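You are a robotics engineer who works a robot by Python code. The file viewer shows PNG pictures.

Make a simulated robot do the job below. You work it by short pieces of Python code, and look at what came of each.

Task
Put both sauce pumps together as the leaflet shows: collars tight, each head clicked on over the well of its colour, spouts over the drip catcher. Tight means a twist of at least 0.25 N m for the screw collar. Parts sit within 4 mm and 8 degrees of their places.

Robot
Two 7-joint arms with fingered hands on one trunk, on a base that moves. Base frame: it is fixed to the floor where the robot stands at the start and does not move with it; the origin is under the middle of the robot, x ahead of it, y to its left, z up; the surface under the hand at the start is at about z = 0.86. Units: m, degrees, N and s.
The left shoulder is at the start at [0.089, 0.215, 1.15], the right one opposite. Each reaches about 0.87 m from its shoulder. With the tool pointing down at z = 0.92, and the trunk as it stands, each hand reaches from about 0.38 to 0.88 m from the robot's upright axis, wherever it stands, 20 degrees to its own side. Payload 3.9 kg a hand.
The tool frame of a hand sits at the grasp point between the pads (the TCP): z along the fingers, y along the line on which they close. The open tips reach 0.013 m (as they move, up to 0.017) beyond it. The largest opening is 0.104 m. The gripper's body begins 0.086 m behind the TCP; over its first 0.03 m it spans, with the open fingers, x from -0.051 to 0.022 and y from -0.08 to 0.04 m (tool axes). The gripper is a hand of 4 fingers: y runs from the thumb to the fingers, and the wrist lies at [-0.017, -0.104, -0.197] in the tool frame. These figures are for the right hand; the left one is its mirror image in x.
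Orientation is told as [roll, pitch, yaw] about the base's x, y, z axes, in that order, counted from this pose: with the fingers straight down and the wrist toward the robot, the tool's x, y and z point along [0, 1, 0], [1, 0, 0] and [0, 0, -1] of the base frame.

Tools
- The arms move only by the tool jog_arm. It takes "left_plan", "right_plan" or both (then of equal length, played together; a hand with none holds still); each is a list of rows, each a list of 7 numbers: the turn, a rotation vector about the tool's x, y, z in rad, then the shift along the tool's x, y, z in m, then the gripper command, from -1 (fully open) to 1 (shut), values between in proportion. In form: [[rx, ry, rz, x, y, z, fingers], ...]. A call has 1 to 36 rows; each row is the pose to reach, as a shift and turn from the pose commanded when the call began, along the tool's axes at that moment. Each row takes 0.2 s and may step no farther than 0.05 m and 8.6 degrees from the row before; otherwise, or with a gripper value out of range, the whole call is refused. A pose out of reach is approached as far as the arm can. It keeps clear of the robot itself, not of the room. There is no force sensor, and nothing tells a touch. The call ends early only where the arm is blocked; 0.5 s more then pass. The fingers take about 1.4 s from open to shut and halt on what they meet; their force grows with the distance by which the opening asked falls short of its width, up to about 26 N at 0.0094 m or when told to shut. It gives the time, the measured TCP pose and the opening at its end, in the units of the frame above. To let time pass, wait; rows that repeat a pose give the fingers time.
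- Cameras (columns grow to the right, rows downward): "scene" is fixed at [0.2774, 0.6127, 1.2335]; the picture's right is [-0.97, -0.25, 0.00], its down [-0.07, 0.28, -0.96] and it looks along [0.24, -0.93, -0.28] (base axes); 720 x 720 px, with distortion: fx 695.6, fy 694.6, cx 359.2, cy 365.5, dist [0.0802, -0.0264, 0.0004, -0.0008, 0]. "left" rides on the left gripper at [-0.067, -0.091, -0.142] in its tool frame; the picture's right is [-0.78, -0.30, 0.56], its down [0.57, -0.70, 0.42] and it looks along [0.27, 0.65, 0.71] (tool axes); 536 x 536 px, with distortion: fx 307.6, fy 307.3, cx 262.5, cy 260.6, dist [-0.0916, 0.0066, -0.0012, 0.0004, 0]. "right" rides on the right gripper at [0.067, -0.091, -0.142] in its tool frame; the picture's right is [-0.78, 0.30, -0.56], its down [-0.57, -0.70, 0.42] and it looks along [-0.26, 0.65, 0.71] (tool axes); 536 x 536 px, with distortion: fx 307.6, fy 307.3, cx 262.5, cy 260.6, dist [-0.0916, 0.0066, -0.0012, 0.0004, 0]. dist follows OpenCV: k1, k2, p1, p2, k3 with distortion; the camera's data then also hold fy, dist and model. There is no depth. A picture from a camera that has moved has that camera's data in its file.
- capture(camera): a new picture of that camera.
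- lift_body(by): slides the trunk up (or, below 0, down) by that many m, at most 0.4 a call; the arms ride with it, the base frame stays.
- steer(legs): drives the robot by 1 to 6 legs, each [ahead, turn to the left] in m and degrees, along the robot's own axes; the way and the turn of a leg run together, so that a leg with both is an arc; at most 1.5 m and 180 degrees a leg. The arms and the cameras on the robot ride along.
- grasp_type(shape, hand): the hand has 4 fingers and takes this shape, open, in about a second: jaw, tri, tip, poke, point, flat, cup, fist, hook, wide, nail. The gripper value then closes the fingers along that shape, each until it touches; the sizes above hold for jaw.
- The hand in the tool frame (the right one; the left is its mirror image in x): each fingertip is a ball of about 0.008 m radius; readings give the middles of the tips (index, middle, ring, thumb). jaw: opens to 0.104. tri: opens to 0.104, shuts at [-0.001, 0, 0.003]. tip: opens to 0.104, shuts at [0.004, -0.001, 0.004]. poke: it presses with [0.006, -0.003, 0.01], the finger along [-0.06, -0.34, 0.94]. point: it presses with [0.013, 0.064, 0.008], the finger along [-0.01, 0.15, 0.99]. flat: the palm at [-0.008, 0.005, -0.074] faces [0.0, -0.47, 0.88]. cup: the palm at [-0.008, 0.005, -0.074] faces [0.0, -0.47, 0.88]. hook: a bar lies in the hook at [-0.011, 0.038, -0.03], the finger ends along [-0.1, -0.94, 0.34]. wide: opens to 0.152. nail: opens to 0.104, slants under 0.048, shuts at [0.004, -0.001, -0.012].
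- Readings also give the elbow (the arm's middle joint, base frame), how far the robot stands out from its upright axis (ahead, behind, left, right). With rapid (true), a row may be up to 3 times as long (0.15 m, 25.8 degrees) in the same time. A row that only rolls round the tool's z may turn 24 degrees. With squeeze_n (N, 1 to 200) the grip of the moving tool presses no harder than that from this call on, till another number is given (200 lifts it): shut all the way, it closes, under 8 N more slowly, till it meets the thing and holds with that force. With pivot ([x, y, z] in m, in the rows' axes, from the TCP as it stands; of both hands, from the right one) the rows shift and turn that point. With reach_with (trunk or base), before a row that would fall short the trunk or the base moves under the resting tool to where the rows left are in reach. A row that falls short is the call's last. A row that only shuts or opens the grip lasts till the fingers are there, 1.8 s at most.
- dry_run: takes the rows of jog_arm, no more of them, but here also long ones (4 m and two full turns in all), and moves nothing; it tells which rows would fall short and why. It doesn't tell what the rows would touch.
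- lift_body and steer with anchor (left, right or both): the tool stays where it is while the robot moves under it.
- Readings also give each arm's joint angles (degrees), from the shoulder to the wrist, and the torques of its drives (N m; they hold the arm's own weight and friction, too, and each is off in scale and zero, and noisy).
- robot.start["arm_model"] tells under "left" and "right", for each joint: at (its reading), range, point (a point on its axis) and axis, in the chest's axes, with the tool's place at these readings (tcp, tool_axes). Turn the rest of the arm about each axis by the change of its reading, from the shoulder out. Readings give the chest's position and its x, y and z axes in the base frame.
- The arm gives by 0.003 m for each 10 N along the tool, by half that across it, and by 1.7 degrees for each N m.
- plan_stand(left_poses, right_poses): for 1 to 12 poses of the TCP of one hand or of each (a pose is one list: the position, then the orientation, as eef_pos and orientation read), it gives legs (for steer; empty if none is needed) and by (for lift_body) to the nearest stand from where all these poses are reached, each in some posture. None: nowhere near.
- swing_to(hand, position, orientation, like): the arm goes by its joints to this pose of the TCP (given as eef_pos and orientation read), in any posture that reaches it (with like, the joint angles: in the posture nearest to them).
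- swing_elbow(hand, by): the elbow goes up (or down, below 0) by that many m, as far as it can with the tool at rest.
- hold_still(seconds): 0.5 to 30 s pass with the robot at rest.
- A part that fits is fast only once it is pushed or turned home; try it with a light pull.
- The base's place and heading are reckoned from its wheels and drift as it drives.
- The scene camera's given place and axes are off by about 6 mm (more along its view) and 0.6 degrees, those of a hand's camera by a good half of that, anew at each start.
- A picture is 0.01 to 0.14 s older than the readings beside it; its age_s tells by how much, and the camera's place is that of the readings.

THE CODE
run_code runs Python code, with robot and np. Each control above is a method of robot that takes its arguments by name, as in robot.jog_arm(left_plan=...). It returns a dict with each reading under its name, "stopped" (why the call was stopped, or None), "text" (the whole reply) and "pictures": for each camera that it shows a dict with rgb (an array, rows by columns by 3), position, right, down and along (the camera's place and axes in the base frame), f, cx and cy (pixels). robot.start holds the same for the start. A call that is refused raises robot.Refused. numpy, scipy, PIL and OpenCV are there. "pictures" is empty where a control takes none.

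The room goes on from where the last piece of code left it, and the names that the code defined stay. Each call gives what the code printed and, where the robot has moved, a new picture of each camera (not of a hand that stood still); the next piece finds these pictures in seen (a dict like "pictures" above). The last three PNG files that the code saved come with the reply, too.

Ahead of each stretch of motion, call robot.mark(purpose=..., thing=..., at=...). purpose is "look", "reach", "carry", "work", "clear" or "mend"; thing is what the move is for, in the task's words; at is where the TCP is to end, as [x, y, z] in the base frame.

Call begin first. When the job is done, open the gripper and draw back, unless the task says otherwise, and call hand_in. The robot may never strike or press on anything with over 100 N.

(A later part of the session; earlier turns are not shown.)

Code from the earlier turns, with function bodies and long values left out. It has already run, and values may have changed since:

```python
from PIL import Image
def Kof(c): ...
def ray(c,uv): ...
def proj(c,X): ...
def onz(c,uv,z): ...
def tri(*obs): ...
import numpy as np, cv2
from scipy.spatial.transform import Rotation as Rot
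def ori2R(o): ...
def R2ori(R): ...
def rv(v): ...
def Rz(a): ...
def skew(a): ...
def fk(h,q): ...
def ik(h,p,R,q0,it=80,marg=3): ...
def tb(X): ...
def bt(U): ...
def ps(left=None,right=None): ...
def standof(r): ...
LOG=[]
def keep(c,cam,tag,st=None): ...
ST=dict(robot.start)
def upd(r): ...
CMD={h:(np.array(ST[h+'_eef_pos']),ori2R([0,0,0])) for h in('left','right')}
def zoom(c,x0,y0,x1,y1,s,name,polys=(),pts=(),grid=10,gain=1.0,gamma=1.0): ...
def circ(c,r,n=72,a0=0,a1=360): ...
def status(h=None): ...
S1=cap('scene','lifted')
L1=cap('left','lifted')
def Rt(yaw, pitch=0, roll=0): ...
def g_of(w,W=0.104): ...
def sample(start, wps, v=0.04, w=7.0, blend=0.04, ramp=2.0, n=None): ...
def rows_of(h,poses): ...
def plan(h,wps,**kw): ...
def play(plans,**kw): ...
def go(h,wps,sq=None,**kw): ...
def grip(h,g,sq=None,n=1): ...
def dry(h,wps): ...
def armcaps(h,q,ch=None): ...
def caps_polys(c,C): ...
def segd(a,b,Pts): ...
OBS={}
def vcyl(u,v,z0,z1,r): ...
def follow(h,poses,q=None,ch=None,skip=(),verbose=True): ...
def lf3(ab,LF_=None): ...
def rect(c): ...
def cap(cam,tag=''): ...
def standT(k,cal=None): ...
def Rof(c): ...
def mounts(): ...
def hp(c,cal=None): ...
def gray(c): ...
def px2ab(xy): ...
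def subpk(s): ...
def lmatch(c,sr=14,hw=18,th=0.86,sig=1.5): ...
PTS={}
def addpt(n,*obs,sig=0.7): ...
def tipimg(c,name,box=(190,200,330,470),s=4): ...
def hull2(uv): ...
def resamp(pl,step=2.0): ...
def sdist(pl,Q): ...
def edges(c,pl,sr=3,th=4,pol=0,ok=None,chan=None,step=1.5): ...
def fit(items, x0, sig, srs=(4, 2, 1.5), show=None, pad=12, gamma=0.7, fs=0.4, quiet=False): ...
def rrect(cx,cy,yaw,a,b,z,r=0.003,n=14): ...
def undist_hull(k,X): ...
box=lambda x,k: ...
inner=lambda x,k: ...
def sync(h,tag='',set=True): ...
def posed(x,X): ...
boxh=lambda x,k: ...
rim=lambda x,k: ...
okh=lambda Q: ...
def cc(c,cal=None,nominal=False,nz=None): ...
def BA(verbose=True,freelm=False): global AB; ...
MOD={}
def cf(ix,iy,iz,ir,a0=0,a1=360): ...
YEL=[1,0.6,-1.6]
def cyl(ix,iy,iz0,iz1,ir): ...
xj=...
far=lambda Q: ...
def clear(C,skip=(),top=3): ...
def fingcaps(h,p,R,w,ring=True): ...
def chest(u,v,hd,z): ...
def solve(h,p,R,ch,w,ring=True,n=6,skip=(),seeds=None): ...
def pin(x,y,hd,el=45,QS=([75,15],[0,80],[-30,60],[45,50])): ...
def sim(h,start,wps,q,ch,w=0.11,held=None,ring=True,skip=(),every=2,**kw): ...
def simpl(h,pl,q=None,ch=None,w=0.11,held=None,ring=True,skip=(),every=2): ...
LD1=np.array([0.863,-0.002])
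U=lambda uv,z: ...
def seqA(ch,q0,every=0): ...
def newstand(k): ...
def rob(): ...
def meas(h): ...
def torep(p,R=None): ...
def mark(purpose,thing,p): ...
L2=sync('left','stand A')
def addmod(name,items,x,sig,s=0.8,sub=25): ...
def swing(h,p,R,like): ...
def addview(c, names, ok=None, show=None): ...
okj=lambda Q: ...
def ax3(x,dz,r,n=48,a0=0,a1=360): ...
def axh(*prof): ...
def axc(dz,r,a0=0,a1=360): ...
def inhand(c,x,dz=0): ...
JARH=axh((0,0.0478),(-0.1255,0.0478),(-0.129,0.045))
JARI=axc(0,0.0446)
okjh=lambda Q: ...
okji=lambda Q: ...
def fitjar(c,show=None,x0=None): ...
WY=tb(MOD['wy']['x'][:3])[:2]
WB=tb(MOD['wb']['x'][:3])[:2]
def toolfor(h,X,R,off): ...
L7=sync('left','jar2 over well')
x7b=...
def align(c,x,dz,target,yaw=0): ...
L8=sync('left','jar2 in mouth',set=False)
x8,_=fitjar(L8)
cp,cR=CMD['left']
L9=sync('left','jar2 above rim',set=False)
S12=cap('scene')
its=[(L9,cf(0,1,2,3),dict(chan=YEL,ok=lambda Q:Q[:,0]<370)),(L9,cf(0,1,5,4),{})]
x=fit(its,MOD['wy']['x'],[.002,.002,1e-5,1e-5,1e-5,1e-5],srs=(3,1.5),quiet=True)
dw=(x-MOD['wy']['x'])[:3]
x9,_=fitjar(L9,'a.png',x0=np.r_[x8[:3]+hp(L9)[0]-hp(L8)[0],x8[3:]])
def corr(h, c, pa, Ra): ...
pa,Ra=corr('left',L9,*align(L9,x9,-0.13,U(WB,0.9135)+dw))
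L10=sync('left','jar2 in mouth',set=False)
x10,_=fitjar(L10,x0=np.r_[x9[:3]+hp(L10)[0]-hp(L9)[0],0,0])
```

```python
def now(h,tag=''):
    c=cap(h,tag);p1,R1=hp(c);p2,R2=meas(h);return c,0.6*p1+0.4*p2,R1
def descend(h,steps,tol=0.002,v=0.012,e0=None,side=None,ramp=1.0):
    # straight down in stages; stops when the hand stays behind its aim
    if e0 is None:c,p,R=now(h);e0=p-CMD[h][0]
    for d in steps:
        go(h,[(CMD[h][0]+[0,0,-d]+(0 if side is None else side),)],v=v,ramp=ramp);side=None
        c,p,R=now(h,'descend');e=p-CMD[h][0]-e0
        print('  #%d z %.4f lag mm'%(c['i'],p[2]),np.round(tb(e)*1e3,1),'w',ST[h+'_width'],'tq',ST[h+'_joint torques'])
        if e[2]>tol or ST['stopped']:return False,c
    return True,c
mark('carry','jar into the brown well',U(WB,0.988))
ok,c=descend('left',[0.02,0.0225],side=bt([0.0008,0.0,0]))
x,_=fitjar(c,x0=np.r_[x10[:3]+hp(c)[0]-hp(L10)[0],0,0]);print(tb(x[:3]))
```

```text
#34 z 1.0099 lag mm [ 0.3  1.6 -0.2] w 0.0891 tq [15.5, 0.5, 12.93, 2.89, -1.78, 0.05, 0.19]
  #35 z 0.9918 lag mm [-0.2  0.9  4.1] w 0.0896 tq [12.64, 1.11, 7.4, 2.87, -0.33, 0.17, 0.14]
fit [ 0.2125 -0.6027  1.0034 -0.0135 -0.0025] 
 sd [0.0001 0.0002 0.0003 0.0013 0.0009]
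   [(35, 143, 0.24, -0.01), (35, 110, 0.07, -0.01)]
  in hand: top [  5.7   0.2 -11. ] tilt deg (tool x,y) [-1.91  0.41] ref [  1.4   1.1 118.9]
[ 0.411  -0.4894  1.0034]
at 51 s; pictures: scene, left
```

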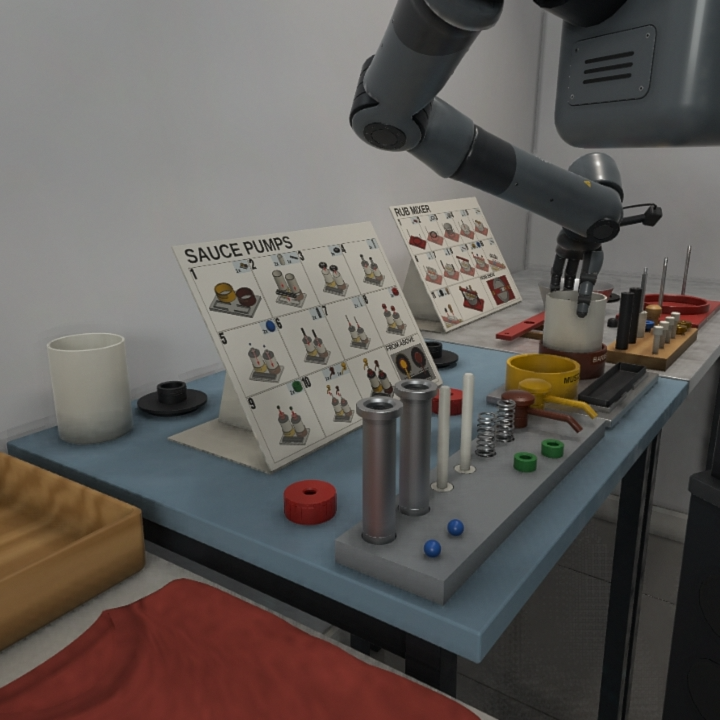

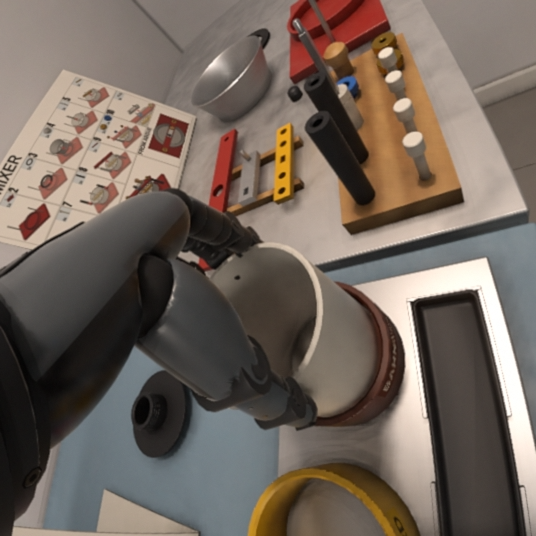

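```python
mark('clear','jar in the brown well',U(WB,1.08))
cp,cR=CMD['left']
play({'left':[(cp+[0,0,0.003],cR,g_of(0.12,0.152))]*3});print(ST['left_width'])
xj=fit([(S1,cyl(0,1,2,3,4),{}),(L1,cyl(0,1,2,3,4),dict(ok=lambda Q:(Q[:,0]<372)|(Q[:,1]<212))),(L2,cf(0,1,3,5),dict(ok=lambda Q:Q[:,0]<185)),(S1,cf(0,1,3,5),{}),(L1,cf(0,1,3,5),{})],xj,[.005,.005,.003,.005,.002,.002]);J1=tb(xj[:3])[:2];print(J1)
OBS['jarB']=vcyl(*WB,0.92,1.004,0.048)
Rj=Rt(-85);pj=U(J1,0.975)-Rj@[0.002,0,0]
pl=plan('left',[(cp+[0,0,0.07],),(U([0.55,-0.38],1.17),Rt(-68)),(U([0.73,-0.12],1.2),Rt(-76)),(pj+bt([-0.015,-0.02,0.19]),Rj),(pj+[0,0,0.12],),(pj+[0,0,0.06],)],v=0.045,blend=0.05)
q,_=simpl('left',pl,w=0.12,every=2,skip=('jarB',))
simpl('left',[(pj+[0,0,z],Rj,0) for z in(0.04,0.02,0)],q=q,w=0.12,every=1);
```

```text
0.1269
fit [ 0.8617 -0.1901  0.8644  0.9915  0.0481  0.0436] 
 sd [0.0002 0.0002 0.0002 0.0001 0.0001 0.0002]
   [(3, 163, 0.3, 0.1), (4, 78, 0.34, -0.01), (20, 65, 0.2, 0.09), (3, 100, 0.37, 0.01), (4, 73, 0.23, -0.06)]
[0.8735 0.1252]
   [ 0.405 -0.49   1.   ] [ 69.  11. -98.  92.  25. -61.  84.] 0.0001 [ 0.53 -0.1   1.29] [(0.059, 'thumbtip', 'wells'), (0.067, 'fing', 'wells')]
   [ 0.423 -0.477  1.063] [ 73.  19. -93. 102.  31. -65.  81.] 0.0 [ 0.56 -0.08  1.33] [(0.123, 'thumbtip', 'wells'), (0.126, 'fing', 'wells')]
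   [ 0.477 -0.436  1.112] [ 75.  34. -89. 114.  37. -63.  75.] 0.0001 [ 0.59 -0.02  1.36] [(0.172, 'thumbtip', 'wells'), (0.176, 'fing', 'wells')]
   [ 0.535 -0.39   1.156] [ 76.  49. -85. 122.  45. -58.  66.] 0.0001 [0.61 0.05 1.4 ] [(0.154, 'fing', 'leaflet'), (0.169, 'fing', 'leaflet')]
   [ 0.586 -0.327  1.176] [ 76.  65. -83. 128.  53. -51.  55.] 0.0001 [0.6  0.12 1.43] [(0.091, 'fing', 'leaflet'), (0.112, 'fing', 'leaflet')]
   [ 0.635 -0.257  1.184] [ 75.  80. -83. 131.  64. -42.  39.] 0.0002 [0.58 0.19 1.45] [(0.057, 'fing', 'leaflet'), (0.068, 'fing', 'leaflet')]
   [ 0.684 -0.186  1.192] [ 75.  93. -83. 129.  84. -37.  15.] 0.0 [0.54 0.24 1.48] [(0.06, 'fing', 'leaflet'), (0.062, 'fing', 'leaflet')]
   [ 0.732 -0.114  1.197] [ 75. 100. -82. 122. 106. -38. -13.] 0.0002 [0.52 0.26 1.49] [(0.061, 'thumbtip', 'leaflet'), (0.065, 'fing', 'leaflet')]
   [ 0.775 -0.04   1.188] [ 72. 103. -81. 110. 125. -43. -39.] 0.0001 [0.51 0.27 1.49] [(0.062, 'thumbtip', 'leaflet'), (0.075, 'fing', 'leaflet')]
   [0.817 0.034 1.176] [ 69. 102. -81.  94. 137. -52. -60.] 0.0001 [0.51 0.27 1.48] [(0.076, 'fing', 'wall'), (0.076, 'fing', 'wall')]
   [0.854 0.099 1.151] [ 65.  95. -82.  74. 145. -62. -77.] 0.0002 [0.53 0.25 1.46] [(0.039, 'cross', 'wall'), (0.04, 'wrist', 'wall')]
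   [0.87  0.124 1.078] [ 58.  84. -82.  57. 149. -63. -88.] 0.0 [0.56 0.23 1.42] [(0.019, 'fore', 'wall'), (0.02, 'cross', 'wall')]
   [0.872 0.125 1.035] [ 54.  78. -81.  50. 151. -63. -93.] 0.0 [0.57 0.21 1.39] [(0.014, 'fore', 'wall'), (0.015, 'cross', 'wall')]
worst (0.014, 'fore', 'wall', 24) emax 0.0002 q [ 54.  78. -81.  50. 151. -63. -93.]
   [0.872 0.125 1.015] [ 53.  75. -80.  46. 151. -63. -95.] 0.0001 [0.57 0.2  1.38] [(0.012, 'fore', 'wall'), (0.013, 'cross', 'wall')]
   [0.872 0.125 0.995] [ 51.  71. -79.  40. 151. -64. -97.] 0.0 [0.58 0.19 1.36] [(0.009, 'fore', 'wall'), (0.01, 'cross', 'wall')]
   [0.872 0.125 0.975] [ 50.  66. -78.  33. 151. -65. -99.] 0.0002 [0.58 0.17 1.34] [(0.007, 'fore', 'wall'), (0.008, 'cross', 'wall')]
worst (0.007, 'fore', 'wall', 2) emax 0.0002 q [ 50.  66. -78.  33. 151. -65. -99.]
at 52 s; pictures: scene, left
```

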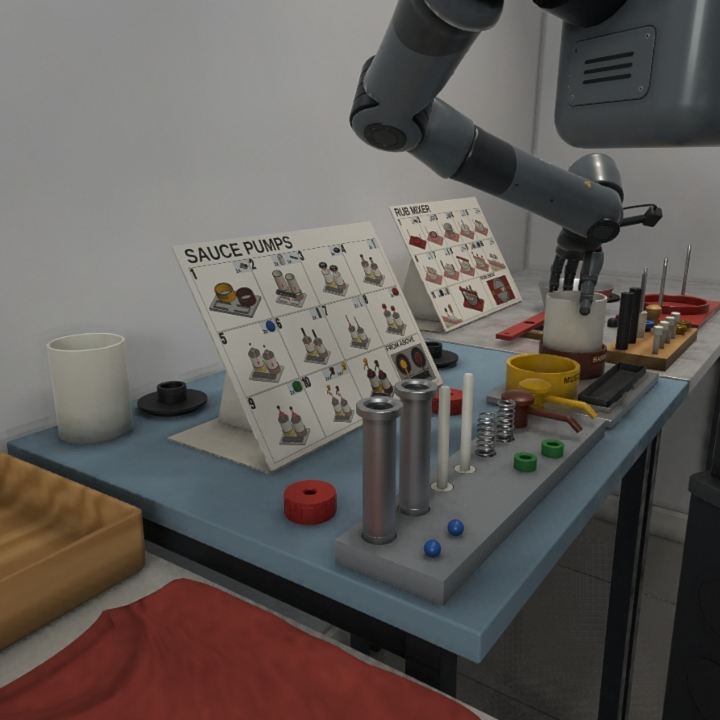

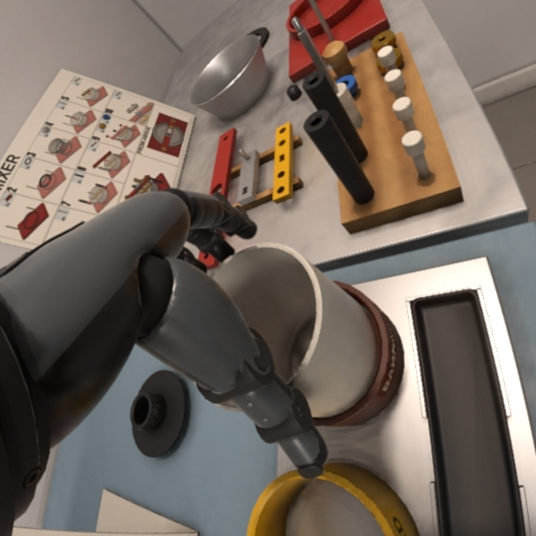

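```python
for yaw,roll in[(-80,7),(-78,6),(-84,9)]:
    Rj=Rt(yaw,0,roll);pj=U(J1,0.975)-Rj@[0.002,0,0]
    pl=plan('left',[(cp+[0,0,0.07],),(U([0.55,-0.38],1.17),Rt(-68)),(U([0.73,-0.12],1.2),Rt(-76,0,3)),(pj+bt([-0.015,-0.02,0.19]),Rj),(pj+[0,0,0.12],),(pj+[0,0,0.06],)],v=0.045,blend=0.05)
    q,_=simpl('left',pl,w=0.12,every=0,skip=('jarB',))
    simpl('left',[(pj+[0,0,z],Rj,0) for z in(0.04,0.02,0)],q=q,w=0.12,every=2);
```

```text
worst (0.019, 'fing', 'wall', 23) emax 0.0002 q [ 55.  87. -86.  65. 153. -47. -92.]
   [0.872 0.125 1.015] [ 53.  84. -85.  62. 155. -46. -94.] 0.0001 [0.56 0.23 1.41] [(0.019, 'fing', 'wall'), (0.024, 'fing', 'wall')]
   [0.872 0.125 0.975] [ 49.  78. -83.  54. 157. -47. -98.] 0.0001 [0.56 0.22 1.38] [(0.019, 'fing', 'wall'), (0.024, 'fing', 'wall')]
worst (0.019, 'fing', 'wall', 0) emax 0.0001 q [ 49.  78. -83.  54. 157. -47. -98.]
worst (0.017, 'fing', 'wall', 23) emax 0.0002 q [ 55.  87. -86.  65. 153. -46. -89.]
   [0.872 0.125 1.015] [ 53.  84. -85.  62. 154. -46. -91.] 0.0001 [0.56 0.23 1.41] [(0.017, 'fing', 'wall'), (0.021, 'fing', 'wall')]
   [0.872 0.125 0.975] [ 49.  78. -83.  55. 156. -46. -96.] 0.0001 [0.56 0.22 1.38] [(0.017, 'fing', 'wall'), (0.021, 'fing', 'wall')]
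worst (0.017, 'fing', 'wall', 0) emax 0.0001 q [ 49.  78. -83.  55. 156. -46. -96.]
worst (0.024, 'fing', 'wall', 23) emax 0.0002 q [ 55.  87. -86.  65. 154. -48. -97.]
   [0.872 0.125 1.015] [ 53.  84. -85.  62. 155. -48. -99.] 0.0001 [0.56 0.23 1.41] [(0.024, 'fing', 'wall'), (0.029, 'fing', 'wall')]
   [0.872 0.125 0.975] [  49.   77.  -83.   54.  157.  -48. -103.] 0.0001 [0.56 0.22 1.38] [(0.024, 'fing', 'wall'), (0.029, 'fing', 'wall')]
worst (0.024, 'fing', 'wall', 0) emax 0.0001 q [  49.   77.  -83.   54.  157.  -48. -103.]
at 52 s; pictures: none, as the robot has not moved
```

```python
Rj=Rt(-83,0,7);pj=U(J1,0.975)-Rj@[0.002,0,0]
pl=plan('left',[(cp+[0,0,0.07],),(U([0.55,-0.38],1.17),Rt(-68)),(U([0.73,-0.12],1.2),Rt(-76,0,3)),(pj+bt([-0.015,-0.02,0.19]),Rj),(pj+[0,0,0.12],),(pj+[0,0,0.055],)],v=0.045,blend=0.05)
mark('reach','jar by the wall',pj)
play({'left':pl});L11=sync('left','over jar1',set=False);S13=cap('scene');status('left');print(ST['left_fingertips'])
print(clear(armcaps('left',ST['left_joint angles']),top=4))
```

```text
left #36 true [ 0.8565 -0.1904  1.0321] tb [0.8687 0.1231 1.0321] ori [   7.16    0.06 -103.37] err [-3.3 -0.8  2.4] [ 0.02 -0.17  0.23] w 0.1194
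left p [ 0.8581 -0.1901  1.0307] tb [0.8701 0.124  1.0307] ori [7.2, 0.1, -102.8] w 0.1194 err mm [-1.7 -0.4  0.9] deg [ 0.06 -0.2   0.36]
   q [48.7, 85.7, -76.5, 64.6, 148.6, -49.2, -91.9] elb [0.549 0.249 1.409] tq [13.69, 9.05, 9.12, -2.18, -0.08, 0.1, 0.25]
   t 58.0 stopped None chest [0.0959, -0.1201, 1.403] [0.0971, -0.1183, -51.3]
[[-0.0129, 0.0677, -0.0019], [0.0114, 0.0678, -0.0015], [0.0361, 0.0684, -0.0044], [0.0008, -0.0687, -0.0034]]
[(0.037, 'palm', 'wall'), (0.043, 'wrist', 'wall'), (0.046, 'fore', 'wall'), (0.047, 'cross', 'wall')]
at 58 s; pictures: scene, left
```

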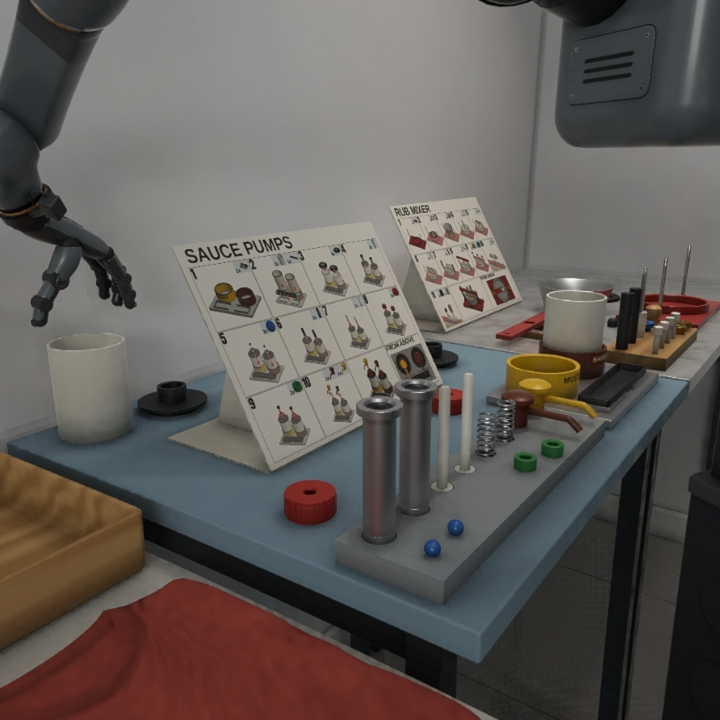

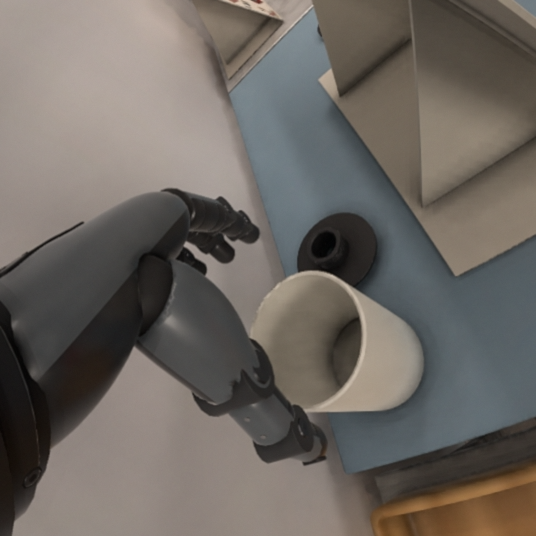

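```python
okj=lambda Q:((Q[:,0]>305)|(Q[:,1]<318))
x=fit([(L11,JARH,dict(ok=okj)),(L11,JARI,dict(ok=okj))],[*xj[:2],0.991,0,0],[.004,.004,.002,.001,.001],srs=(5,3,1.5),show='a.png');print(tb(x[:3]),J1)
LIDT=axc(-0.0235,0.052);LIDB=axc(0,0.0157);LIDN=axc(0,0.021)
xl1n=fit([(L11,LIDT,dict(ok=lambda Q:Q[:,1]<268)),(L11,LIDB,dict(pol=1))],[*U(LD1,0.8945),0,0],[.004,.004,.001,.001,.001],srs=(4,2,1.5),show='b.png');print(tb(xl1n[:3]))
xjn=x
```

```text
fit [ 0.8607 -0.1897  0.991  -0.0016 -0.0023] 
 sd [0.     0.0001 0.0001 0.0006 0.0007]
   [(36, 249, 0.1, -0.0), (36, 144, 0.11, -0.03)]
[0.8724 0.1252 0.991 ] [0.8735 0.1252]
fit [ 0.8074 -0.3034  0.8945 -0.0461  0.0001] 
 sd [0.0002 0.0005 0.0008 0.0062 0.001 ]
   [(36, 105, 0.13, 0.01), (36, 7, 1.96, -1.96)]
[0.8625 0.0001 0.8945]
at 58 s; pictures: a.png, b.png
```

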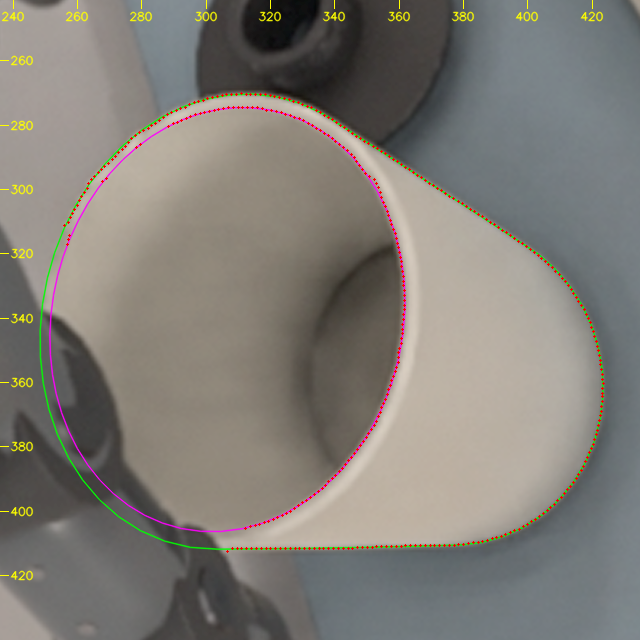

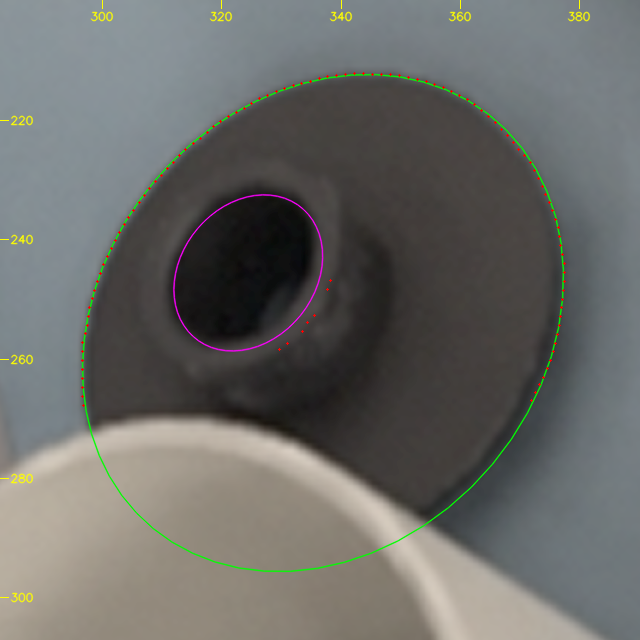

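```python
def fit(items,x0,sig,srs=(4,2,1.5),show=None,pad=12,gamma=0.7,fs=0.4,quiet=False):
    x0=np.array(x0,float);sig=np.array(sig,float);fr=np.where(sig>2e-5)[0];z=np.zeros(len(fr));ks=[c if c.get('corr') else cc(c) for c,_,_ in items]
    def X(z):
        x=x0.copy();x[fr]+=z*sig[fr];return x
    for sr in srs:
        E=[edges(k,f(X(z),k),sr=sr,**kw) for k,(c,f,kw) in zip(ks,items)]
        if not any(len(e) for e in E):print('NO EDGES');fit.E=E;return x0
        sd_=np.concatenate([np.full(len(e),0.25*np.sqrt(max(1,len(e)/20))) for e in E])
        res=lambda z:np.concatenate([sdist(f(X(z),k),e) for k,(c,f,kw),e in zip(ks,items,E) if len(e)])
        for it in range(12):
            r=res(z);w=1/np.sqrt(1+(r/max(fs,sr/3))**2)/sd_
            J=np.array([(res(z+1e-3*np.eye(len(z))[j])-r)/1e-3 for j in range(len(z))]).T*w[:,None]
            Hh=J.T@J+np.eye(len(z));dz=-np.linalg.solve(Hh,J.T@(r*w)+z);z=z+dz
            if np.abs(dz).max()<3e-3:break
    x=X(z);sd=np.sqrt(np.diag(np.linalg.inv(Hh)))*sig[fr]
    if not quiet:
        print('fit',x,'sd',np.round(sd*1e3,1),[(c['i'],len(e),round(float(np.median(np.abs(sdist(f(x,k),e)))),2),round(float(np.median(sdist(f(x,k),e))),2)) for k,(c,f,kw),e in zip(ks,items,E) if len(e)])
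    if show:
        tiles=[]
        for i in dict.fromkeys(c['i'] for c,_,_ in items):
            pls=[f(x,k) for k,(c,f,kw) in zip(ks,items) if c['i']==i];es=[e for (c,f,kw),e in zip(items,E) if c['i']==i]
            A=np.vstack(pls);n=LOG[i]['rgb'].shape[0];lo=np.clip(A.min(0)-pad,0,n-20);hi=np.clip(A.max(0)+pad,20,n);sz=(hi-lo).max();mid=(lo+hi)/2;lo=mid-sz/2
            sc=640/sz;a=zoom(LOG[i],lo[0],lo[1],lo[0]+sz+1e-6,lo[1]+sz+1e-6,sc,None,polys=pls,grid=20 if sz>70 else 10,gamma=gamma)
            for e in np.vstack(es):cv2.circle(a,tuple(np.round((e+0.5-lo)*sc-0.5).astype(int)),1,(255,0,0),-1)
            tiles.append(cv2.resize(a,(640,640)))
        nc=min(len(tiles),2 if len(tiles)<=4 else 3)
        while len(tiles)%nc:tiles.append(np.zeros_like(tiles[0]))
        Image.fromarray(np.vstack([np.hstack(tiles[i:i+nc]) for i in range(0,len(tiles),nc)])).save(show)
    fit.E=E;fit.sd=sd
    return x
pj=np.r_[xjn[:2],0.975]-Rj@[0.002,0,0]
pa,Ra=corr('left',L11,pj,Rj)
go('left',[(pa+[0,0,0.035],Ra),(pa,Ra)],v=0.022,blend=0.01)
grip('left',1,sq=22);print(ST['left_width'],ST['left_fingertips'])
mark('carry','jar into the yellow well',U(WY,0.988))
go('left',[(pa+bt([-0.005,0,0.06]),)],v=0.025)
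L12=sync('left','jar1 lifted',set=False);S14=cap('scene');print(ST['left_width'],ST['left_fingertips']);status('left')
x12,hj=fitjar(L12,'a.png',x0=np.r_[xjn[:3]+hp(L12)[0]-pj,0,0])
```

```text
0.0953 [[-0.0125, 0.0578, 0.0031], [0.011, 0.0542, 0.004], [0.0338, 0.0471, 0.0], [0.0014, -0.0544, 0.0029]]
left #38 true [ 0.8552 -0.1824  1.0372] tb [0.8648 0.1301 1.0372] ori [   6.89    0.16 -103.36] err [-2.1  4.3  4.8] [ 0.2  -0.1   0.46] w 0.1023
0.1023 [[-0.0125, 0.0578, 0.0031], [0.0112, 0.0533, 0.0045], [0.0345, 0.046, 0.001], [-0.0009, -0.0541, 0.0025]]
left p [ 0.856  -0.1829  1.0339] tb [0.8656 0.13   1.0339] ori [7.1, 0.0, -102.9] w 0.1023 err mm [-1.3  3.9  1.5] deg [ 0.01 -0.25  0.49]
   q [40.5, 86.8, -65.0, 67.0, 142.9, -50.2, -88.9] elb [0.536 0.259 1.403] tq [12.77, 10.08, 11.38, -2.24, 0.12, 0.04, 0.18]
   t 62.7 stopped None chest [0.0955, -0.1188, 1.4028] [0.0971, -0.1183, -51.3]
fit [ 0.8578 -0.1826  1.052   0.0076 -0.0205] sd [0.1 0.2 0.3 1.5 0.8] [(38, 165, 0.17, -0.07), (38, 98, 0.25, -0.12)]
  in hand: top [  4.3  -0.4 -14.4] tilt deg (tool x,y) [-5.84 -0.54] ref [ -8.9  -1.7 114.9]
at 63 s; pictures: scene, left, a.png
```

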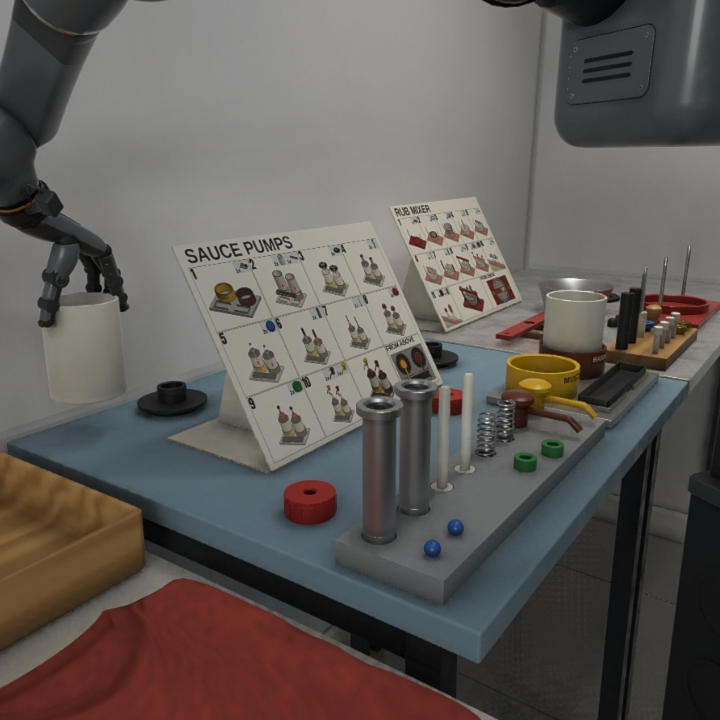

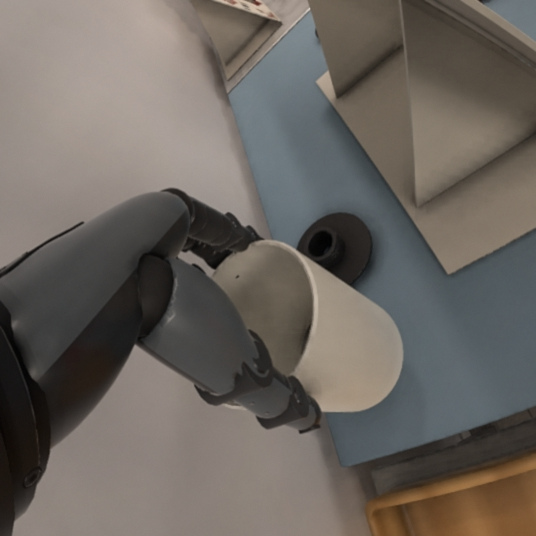

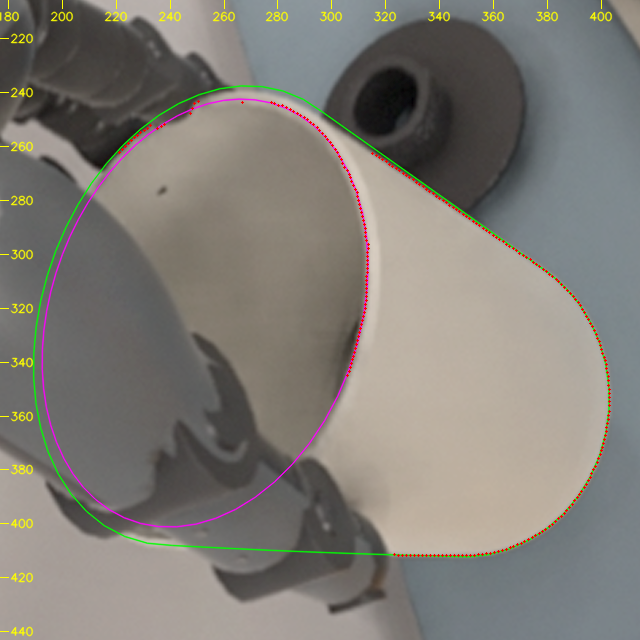

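```python
c=sync('left','jar1 lifted again',set=False);x12,hj=fitjar(c,x0=x12)
cp,cR=CMD['left'];Rw=Rz(20)@Rj
offj=hj[0]-hj[1]*0.13
pw=toolfor('left',U(WY,0.935),Rw,offj)
pl=plan('left',[(cp+bt([-0.005,0,0.25]),),(U([0.70,-0.1],1.29),Rz(6)@Rj),(U([0.56,-0.29],1.22),Rz(14)@Rj),(pw+[0,0,0.1],Rw),(pw,)],v=0.045,blend=0.05)
q,_=simpl('left',pl,w=0.1,held=(0.02,0.08,0.055),skip=('wells',),every=2)
```

```text
left #40 true [ 0.8552 -0.1824  1.0372] tb [0.8648 0.1301 1.0372] ori [   6.89    0.16 -103.36] err [-2.1  4.3  4.8] [ 0.2  -0.1   0.46] w 0.1023
fit [ 0.8578 -0.1826  1.052   0.0077 -0.0206] sd [0.1 0.2 0.3 1.5 0.8] [(40, 166, 0.17, -0.08), (40, 96, 0.22, -0.13)]
  in hand: top [  4.3  -0.4 -14.4] tilt deg (tool x,y) [-5.84 -0.54] ref [ -8.9  -1.7 114.9]
   [0.868 0.127 1.043] [ 41.  87. -65.  67. 142. -51. -88.] 0.0002 [0.54 0.25 1.4 ] [(0.024, 'held', 'wall'), (0.027, 'fing', 'wall')]
   [0.866 0.127 1.12 ] [ 46.  96. -64.  75. 141. -55. -82.] 0.0001 [0.52 0.27 1.44] [(0.026, 'held', 'wall'), (0.029, 'fing', 'wall')]
   [0.865 0.127 1.209] [ 52. 102. -61.  79. 139. -62. -75.] 0.0001 [0.5  0.28 1.48] [(0.027, 'held', 'wall'), (0.031, 'fing', 'wall')]
   [0.851 0.109 1.275] [ 56. 107. -58.  85. 137. -66. -66.] 0.0 [0.49 0.28 1.5 ] [(0.041, 'held', 'wall'), (0.044, 'fing', 'wall')]
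   [0.803 0.044 1.285] [ 57. 114. -57. 104. 134. -56. -52.] 0.0001 [0.46 0.29 1.51] [(0.059, 'held', 'leaflet'), (0.089, 'held', 'wall')]
   [ 0.752 -0.028  1.288] [ 57. 115. -53. 120. 124. -49. -33.] 0.0001 [0.45 0.3  1.52] [(0.036, 'held', 'leaflet'), (0.106, 'held', 'strut')]
   [ 0.701 -0.099  1.286] [ 57. 112. -50. 133. 108. -45.  -8.] 0.0002 [0.47 0.29 1.51] [(0.032, 'held', 'leaflet'), (0.102, 'held', 'strut')]
   [ 0.65  -0.167  1.265] [ 56. 100. -50. 141.  84. -49.  19.] 0.0002 [0.51 0.27 1.48] [(0.039, 'held', 'leaflet'), (0.097, 'held', 'strut')]
   [ 0.6   -0.235  1.24 ] [ 42.  70. -38. 141.  59. -73.  34.] 0.0002 [0.57 0.2  1.35] [(0.066, 'held', 'leaflet'), (0.108, 'held', 'strut')]
   [ 0.544 -0.294  1.213] [ 49.  55. -53. 139.  43. -82.  47.] 0.0 [0.59 0.13 1.32] [(0.1, 'held', 'leaflet'), (0.14, 'fing', 'leaflet')]
   [ 0.471 -0.329  1.179] [ 53.  41. -67. 137.  30. -90.  60.] 0.0 [0.58 0.06 1.29] [(0.102, 'held', 'jarB'), (0.134, 'elbow', 'leaflet')]
   [ 0.413 -0.353  1.133] [ 53.  30. -78. 131.  20. -93.  69.] 0.0 [0.56 0.01 1.26] [(0.044, 'held', 'jarB'), (0.106, 'held', 'heads')]
   [ 0.406 -0.357  1.061] [ 49.  28. -86. 124.  11. -86.  72.] 0.0 [0.55 0.02 1.24] [(0.029, 'held', 'jarB'), (0.05, 'fing', 'jarB')]
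   [ 0.406 -0.357  1.05 ] [ 49.  28. -87. 123.  10. -84.  73.] 0.0 [0.55 0.02 1.24] [(0.029, 'held', 'jarB'), (0.04, 'fing', 'jarB')]
worst (0.024, 'held', 'wall', 0) emax 0.0002 q [ 49.  28. -87. 123.  10. -84.  73.]
at 63 s; pictures: none, as the robot has not moved
```

```python
def resync(h):
    c,p,R=now(h);R=Rot.from_matrix([R,R,meas(h)[1]]).mean().as_matrix();CMD[h]=(p,R);return c
resync('left');cp,cR=CMD['left']
pl=plan('left',[(cp+bt([-0.003,0,0.25]),),(U([0.70,-0.1],1.29),Rz(6)@Rj),(U([0.56,-0.29],1.22),Rz(14)@Rj),(pw+[0,0,0.1],Rw),(pw,)],v=0.045,blend=0.05)
play({'left':pl});L13=sync('left','jar1 over well',set=False);S15=cap('scene');status('left')
p,R=hp(L13)
def heldx(c,hj):
    p,R=hp(c);a=R@hj[1];return np.r_[p+R@hj[0],-a[1],a[0]]
x13,hj=fitjar(L13,x0=heldx(L13,hj))
x13b=fit([(L13,JARH,dict(ok=okjh)),(L13,JARI,dict(ok=okji)),(S15,JARH,dict(ok=lambda Q:(Q[:,1]>275)))],x13,[.003,.003,.003,.04,.04],srs=(3,2,1.5),show='a.png')
for x in (x13,x13b):print(tb(ax3(x,-0.13,0)[0]),WY)
zoom(L13,300,200,536,460,5,'b.png',gamma=0.7,pts=[proj(cc(L13),PTS[n]['X']) for n in('baseFR','baseFL','baseBL')],polys=[cf(0,1,2,3)(MOD['wy']['x'],cc(L13)),cf(0,1,5,4)(MOD['wy']['x'],cc(L13)),cf(0,1,2,3)(MOD['wb']['x'],cc(L13))])
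```

```text
left #42 true [ 0.2542 -0.4746  1.0507] tb [ 0.4049 -0.3548  1.0507] ori [  6.67   0.09 -84.07] err [-0.6  2.   0.6] [ 0.05  0.34 -0.47] w 0.0929
left p [ 0.2537 -0.4748  1.0499] tb [ 0.4045 -0.3552  1.0499] ori [6.7, 0.1, -83.5] w 0.0929 err mm [-1.1  1.9 -0.3] deg [ 0.08  0.33 -0.34]
   q [57.5, 30.7, -93.5, 124.1, 14.0, -81.3, 80.5] elb [0.568 0.014 1.276] tq [12.79, 1.31, 11.4, 5.61, -1.83, 0.11, 0.21]
   t 68.3 stopped None chest [0.0954, -0.119, 1.4033] [0.0971, -0.1183, -51.3]
fit [ 0.2599 -0.472   1.0608  0.0201 -0.0188] sd [0.1 0.2 0.3 1.4 0.8] [(42, 182, 0.14, -0.02), (42, 102, 0.07, -0.01)]
  in hand: top [ 7.1 -2.  -9.3] tilt deg (tool x,y) [-5.47 -0.94] ref [ -5.3  -4.2 120.1]
fit [ 0.2604 -0.4728  1.0593  0.0252 -0.0171] sd [0.1 0.1 0.2 1.1 0.7] [(42, 183, 0.14, 0.06), (42, 115, 0.18, -0.06), (43, 133, 0.22, 0.12)]
[ 0.4107 -0.3471  0.9308] [ 0.41   -0.3527]
[ 0.411  -0.3471  0.9294] [ 0.41   -0.3527]
at 68 s; pictures: scene, left, a.png, b.png
```

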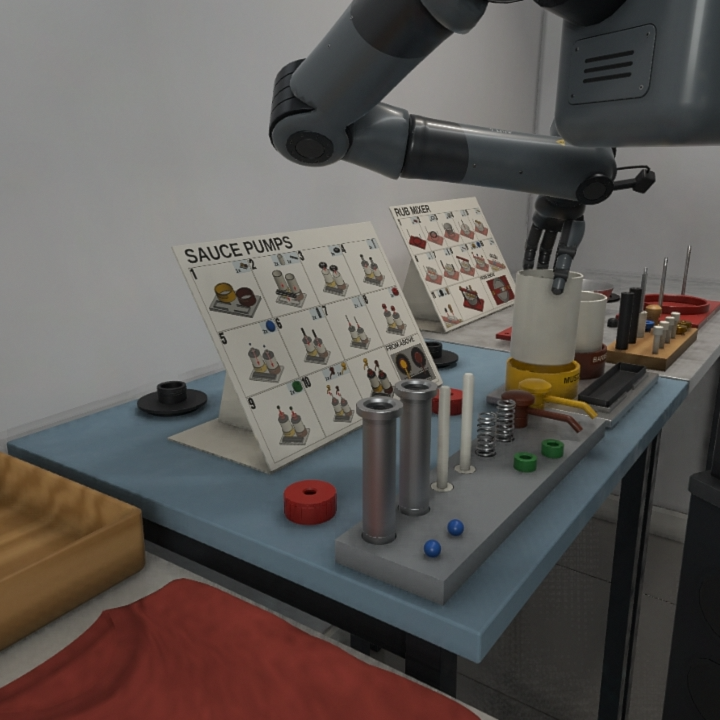

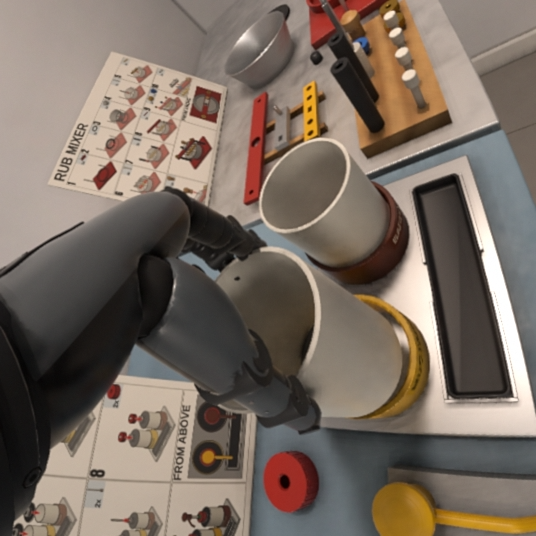

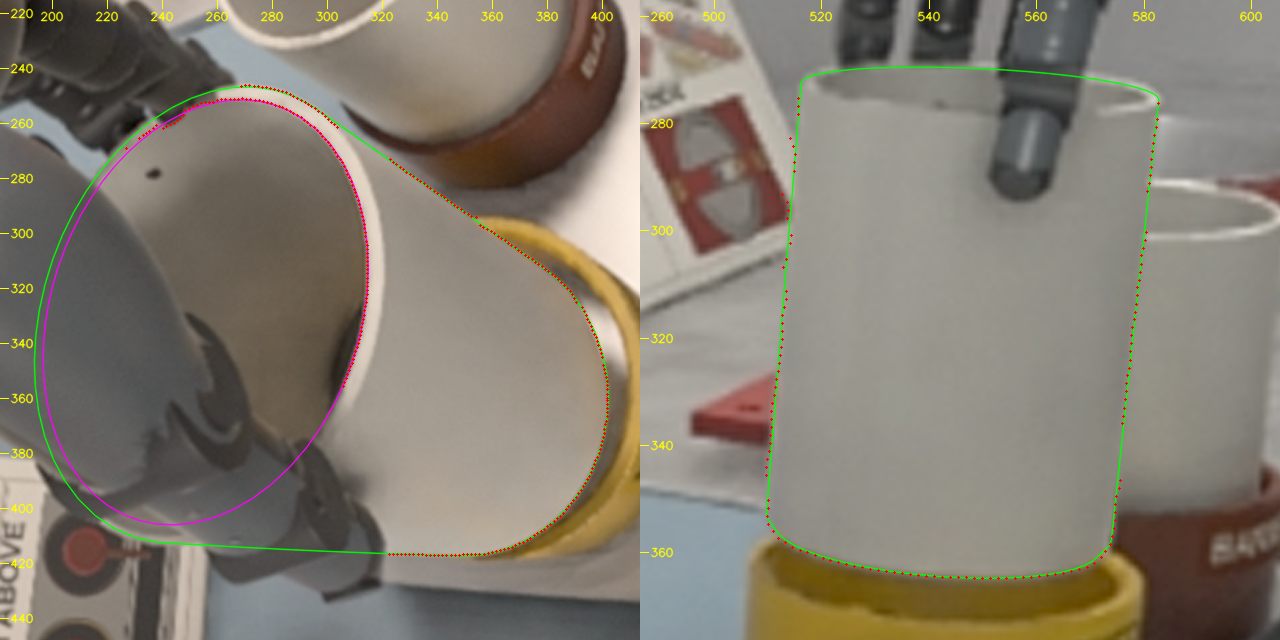

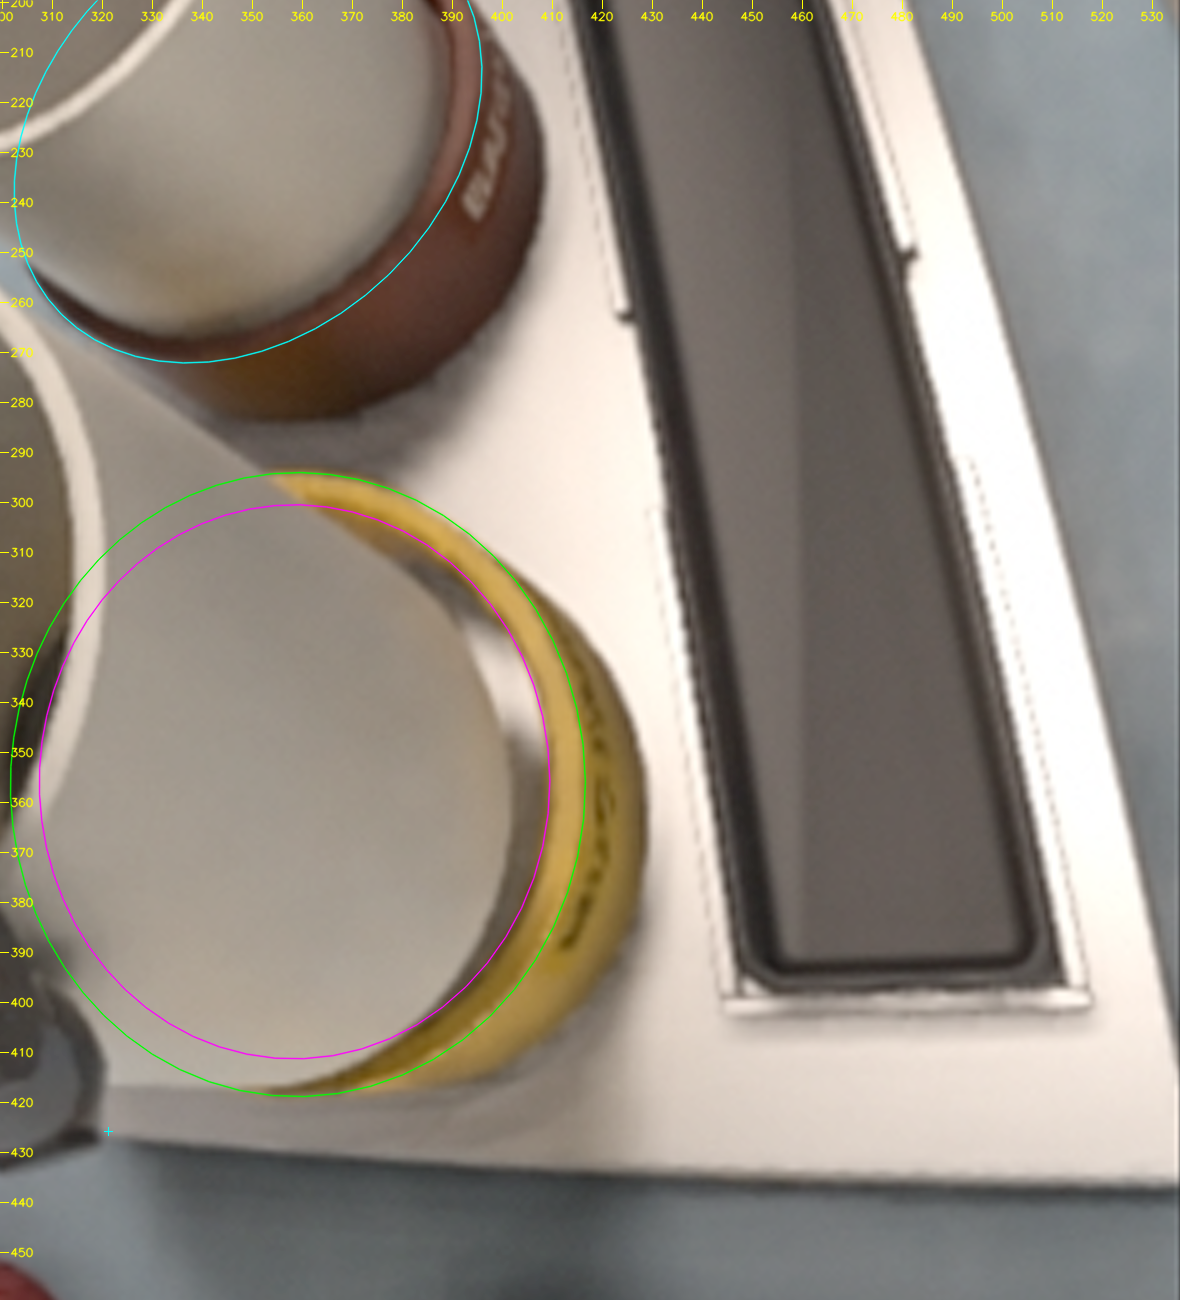

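```python
def seen_off(c,n,its,show=None):
    x=fit(its,MOD[n]['x'],[.002,.002]+[0]*(len(MOD[n]['x'])-2),srs=(3,1.5),quiet=True,show=show);d=np.r_[(x-MOD[n]['x'])[:2],0];print(n,'seen off by',np.round(tb(d)*1e3,1));return d
its=[(L13,cf(0,1,5,4),dict(ok=lambda Q:(Q[:,0]>390)&(Q[:,1]<400))),(L13,cf(0,1,2,3),dict(chan=YEL,ok=lambda Q:(Q[:,0]>358)&(Q[:,0]<395)&(Q[:,1]<330)))]
dw=seen_off(L13,'wy',its)
xx=x13.copy();pa,Ra=align(L13,xx,-0.13,U(WY,0.9135)+dw)
pa,Ra=corr('left',L13,pa,Ra)
cp,cR=CMD['left'];mid=Rot.from_matrix([cR,Ra]).mean().as_matrix()
play({'left':[((cp+pa+[0,0,0.014])/2,mid,1),(pa+[0,0,0.013],Ra,1),(pa+[0,0,0.0115],Ra,1)]})
L14=sync('left','jar1 above rim',set=False)
x14,hj=fitjar(L14,x0=heldx(L14,hj))
its=[(L14,f,k) for _,f,k in its];dw=seen_off(L14,'wy',its)
print(tb(ax3(x14,-0.13,0)[0]-dw),tb(x14[:3]-dw),WY)
```

```text
wy seen off by [-0.6  0.9  0. ]
left #44 true [ 0.2536 -0.4762  1.0458] tb [ 0.4049 -0.3565  1.0458] ori [  5.87  -1.01 -84.07] err [-0.5  2.   1.3] [ 0.02 -0.07 -0.48] w 0.0929
fit [ 0.2594 -0.4733  1.0558 -0.0009 -0.0003] sd [0.1 0.2 0.2 1.3 0.7] [(44, 197, 0.11, -0.0), (44, 107, 0.08, 0.03)]
  in hand: top [ 7.  -2.1 -9.3] tilt deg (tool x,y) [-5.85 -0.96] ref [ -6.2  -4.3 120. ]
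wy seen off by [-1.9  1.6  0. ]
[ 0.4113 -0.3534  0.9258] [ 0.4112 -0.3533  1.0558] [ 0.41   -0.3527]
at 69 s; pictures: scene, left
```

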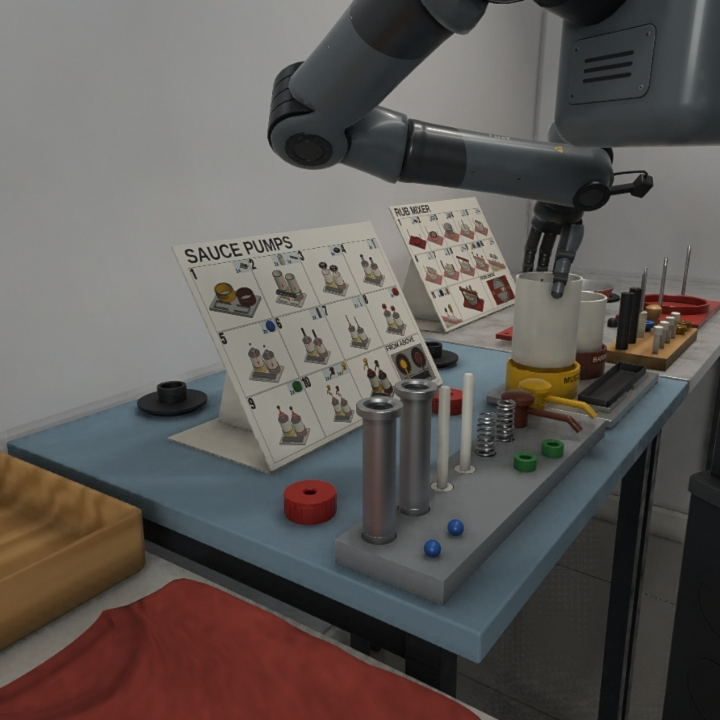

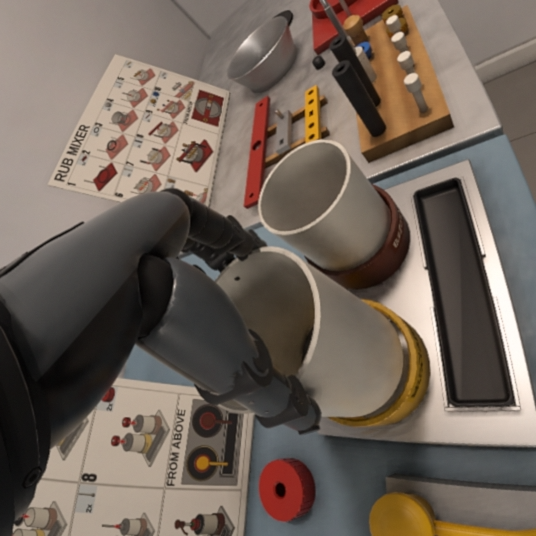

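```python
c,p,R=now('left');e0=p-CMD['left'][0]
cp=CMD['left'][0]
ok,c=descend('left',[0.013,0.02,0.0215],side=bt([-0.0012,0.0007,0]),e0=e0,v=0.011)
x,_=fitjar(c,x0=heldx(c,hj));print(ok,tb(x[:3]))
```

```text
#46 z 1.0322 lag mm [ 2.  -1.9 -1. ] w 0.0917 tq [12.29, 1.12, 10.62, 5.46, -1.91, -0.04, 0.13]
  #47 z 1.0118 lag mm [-0.7 -1.2 -1.4] w 0.0926 tq [12.19, 0.36, 10.01, 5.55, -2.02, 0.14, 0.25]
  #48 z 0.9946 lag mm [-0.9 -2.3  3. ] w 0.0926 tq [10.98, 0.43, 6.5, 4.9, -0.65, 0.24, 0.18]
fit [ 0.2566 -0.4746  1.0053  0.0041  0.0431] sd [0.1 0.2 0.3 1.7 0.8] [(48, 137, 0.35, -0.03), (48, 108, 0.22, -0.07)]
  in hand: top [ 6.8 -2.1 -9.3] tilt deg (tool x,y) [-8.21 -1.55] ref [-11.9  -5.7 119.3]
False [ 0.4072 -0.354   1.0053]
at 73 s; pictures: scene, left
```

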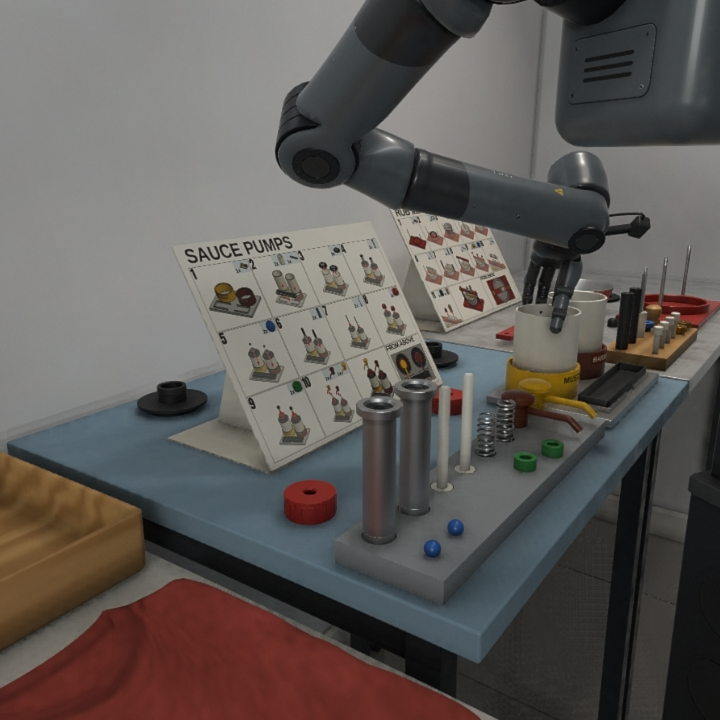

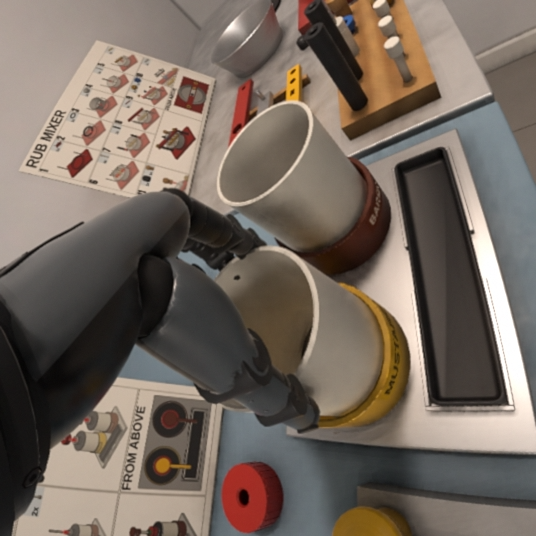

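```python
mark('clear','jar in the yellow well',U([0.44,-0.34],1.1))
cp,cR=CMD['left']
play({'left':[(cp+[0,0,0.003],cR,g_of(0.114,0.152))]*3});print(ST['left_width'])
go('left',[(cp+[0,0,0.05],),(U([0.44,-0.33],1.11),Rt(-65))],v=0.03,blend=0.02)
L15=sync('left','jars placed',set=False);S16=cap('scene');print(lmatch(L15))
```

```text
0.1279
left #49 true [ 0.2954 -0.4628  1.1118] tb [ 0.4393 -0.3292  1.1118] ori [ -0.07  -0.14 -85.81] err [-0.3  0.9  1.8] [-0.14  0.06 -0.21] w 0.1145
22
at 76 s; pictures: scene, left
```

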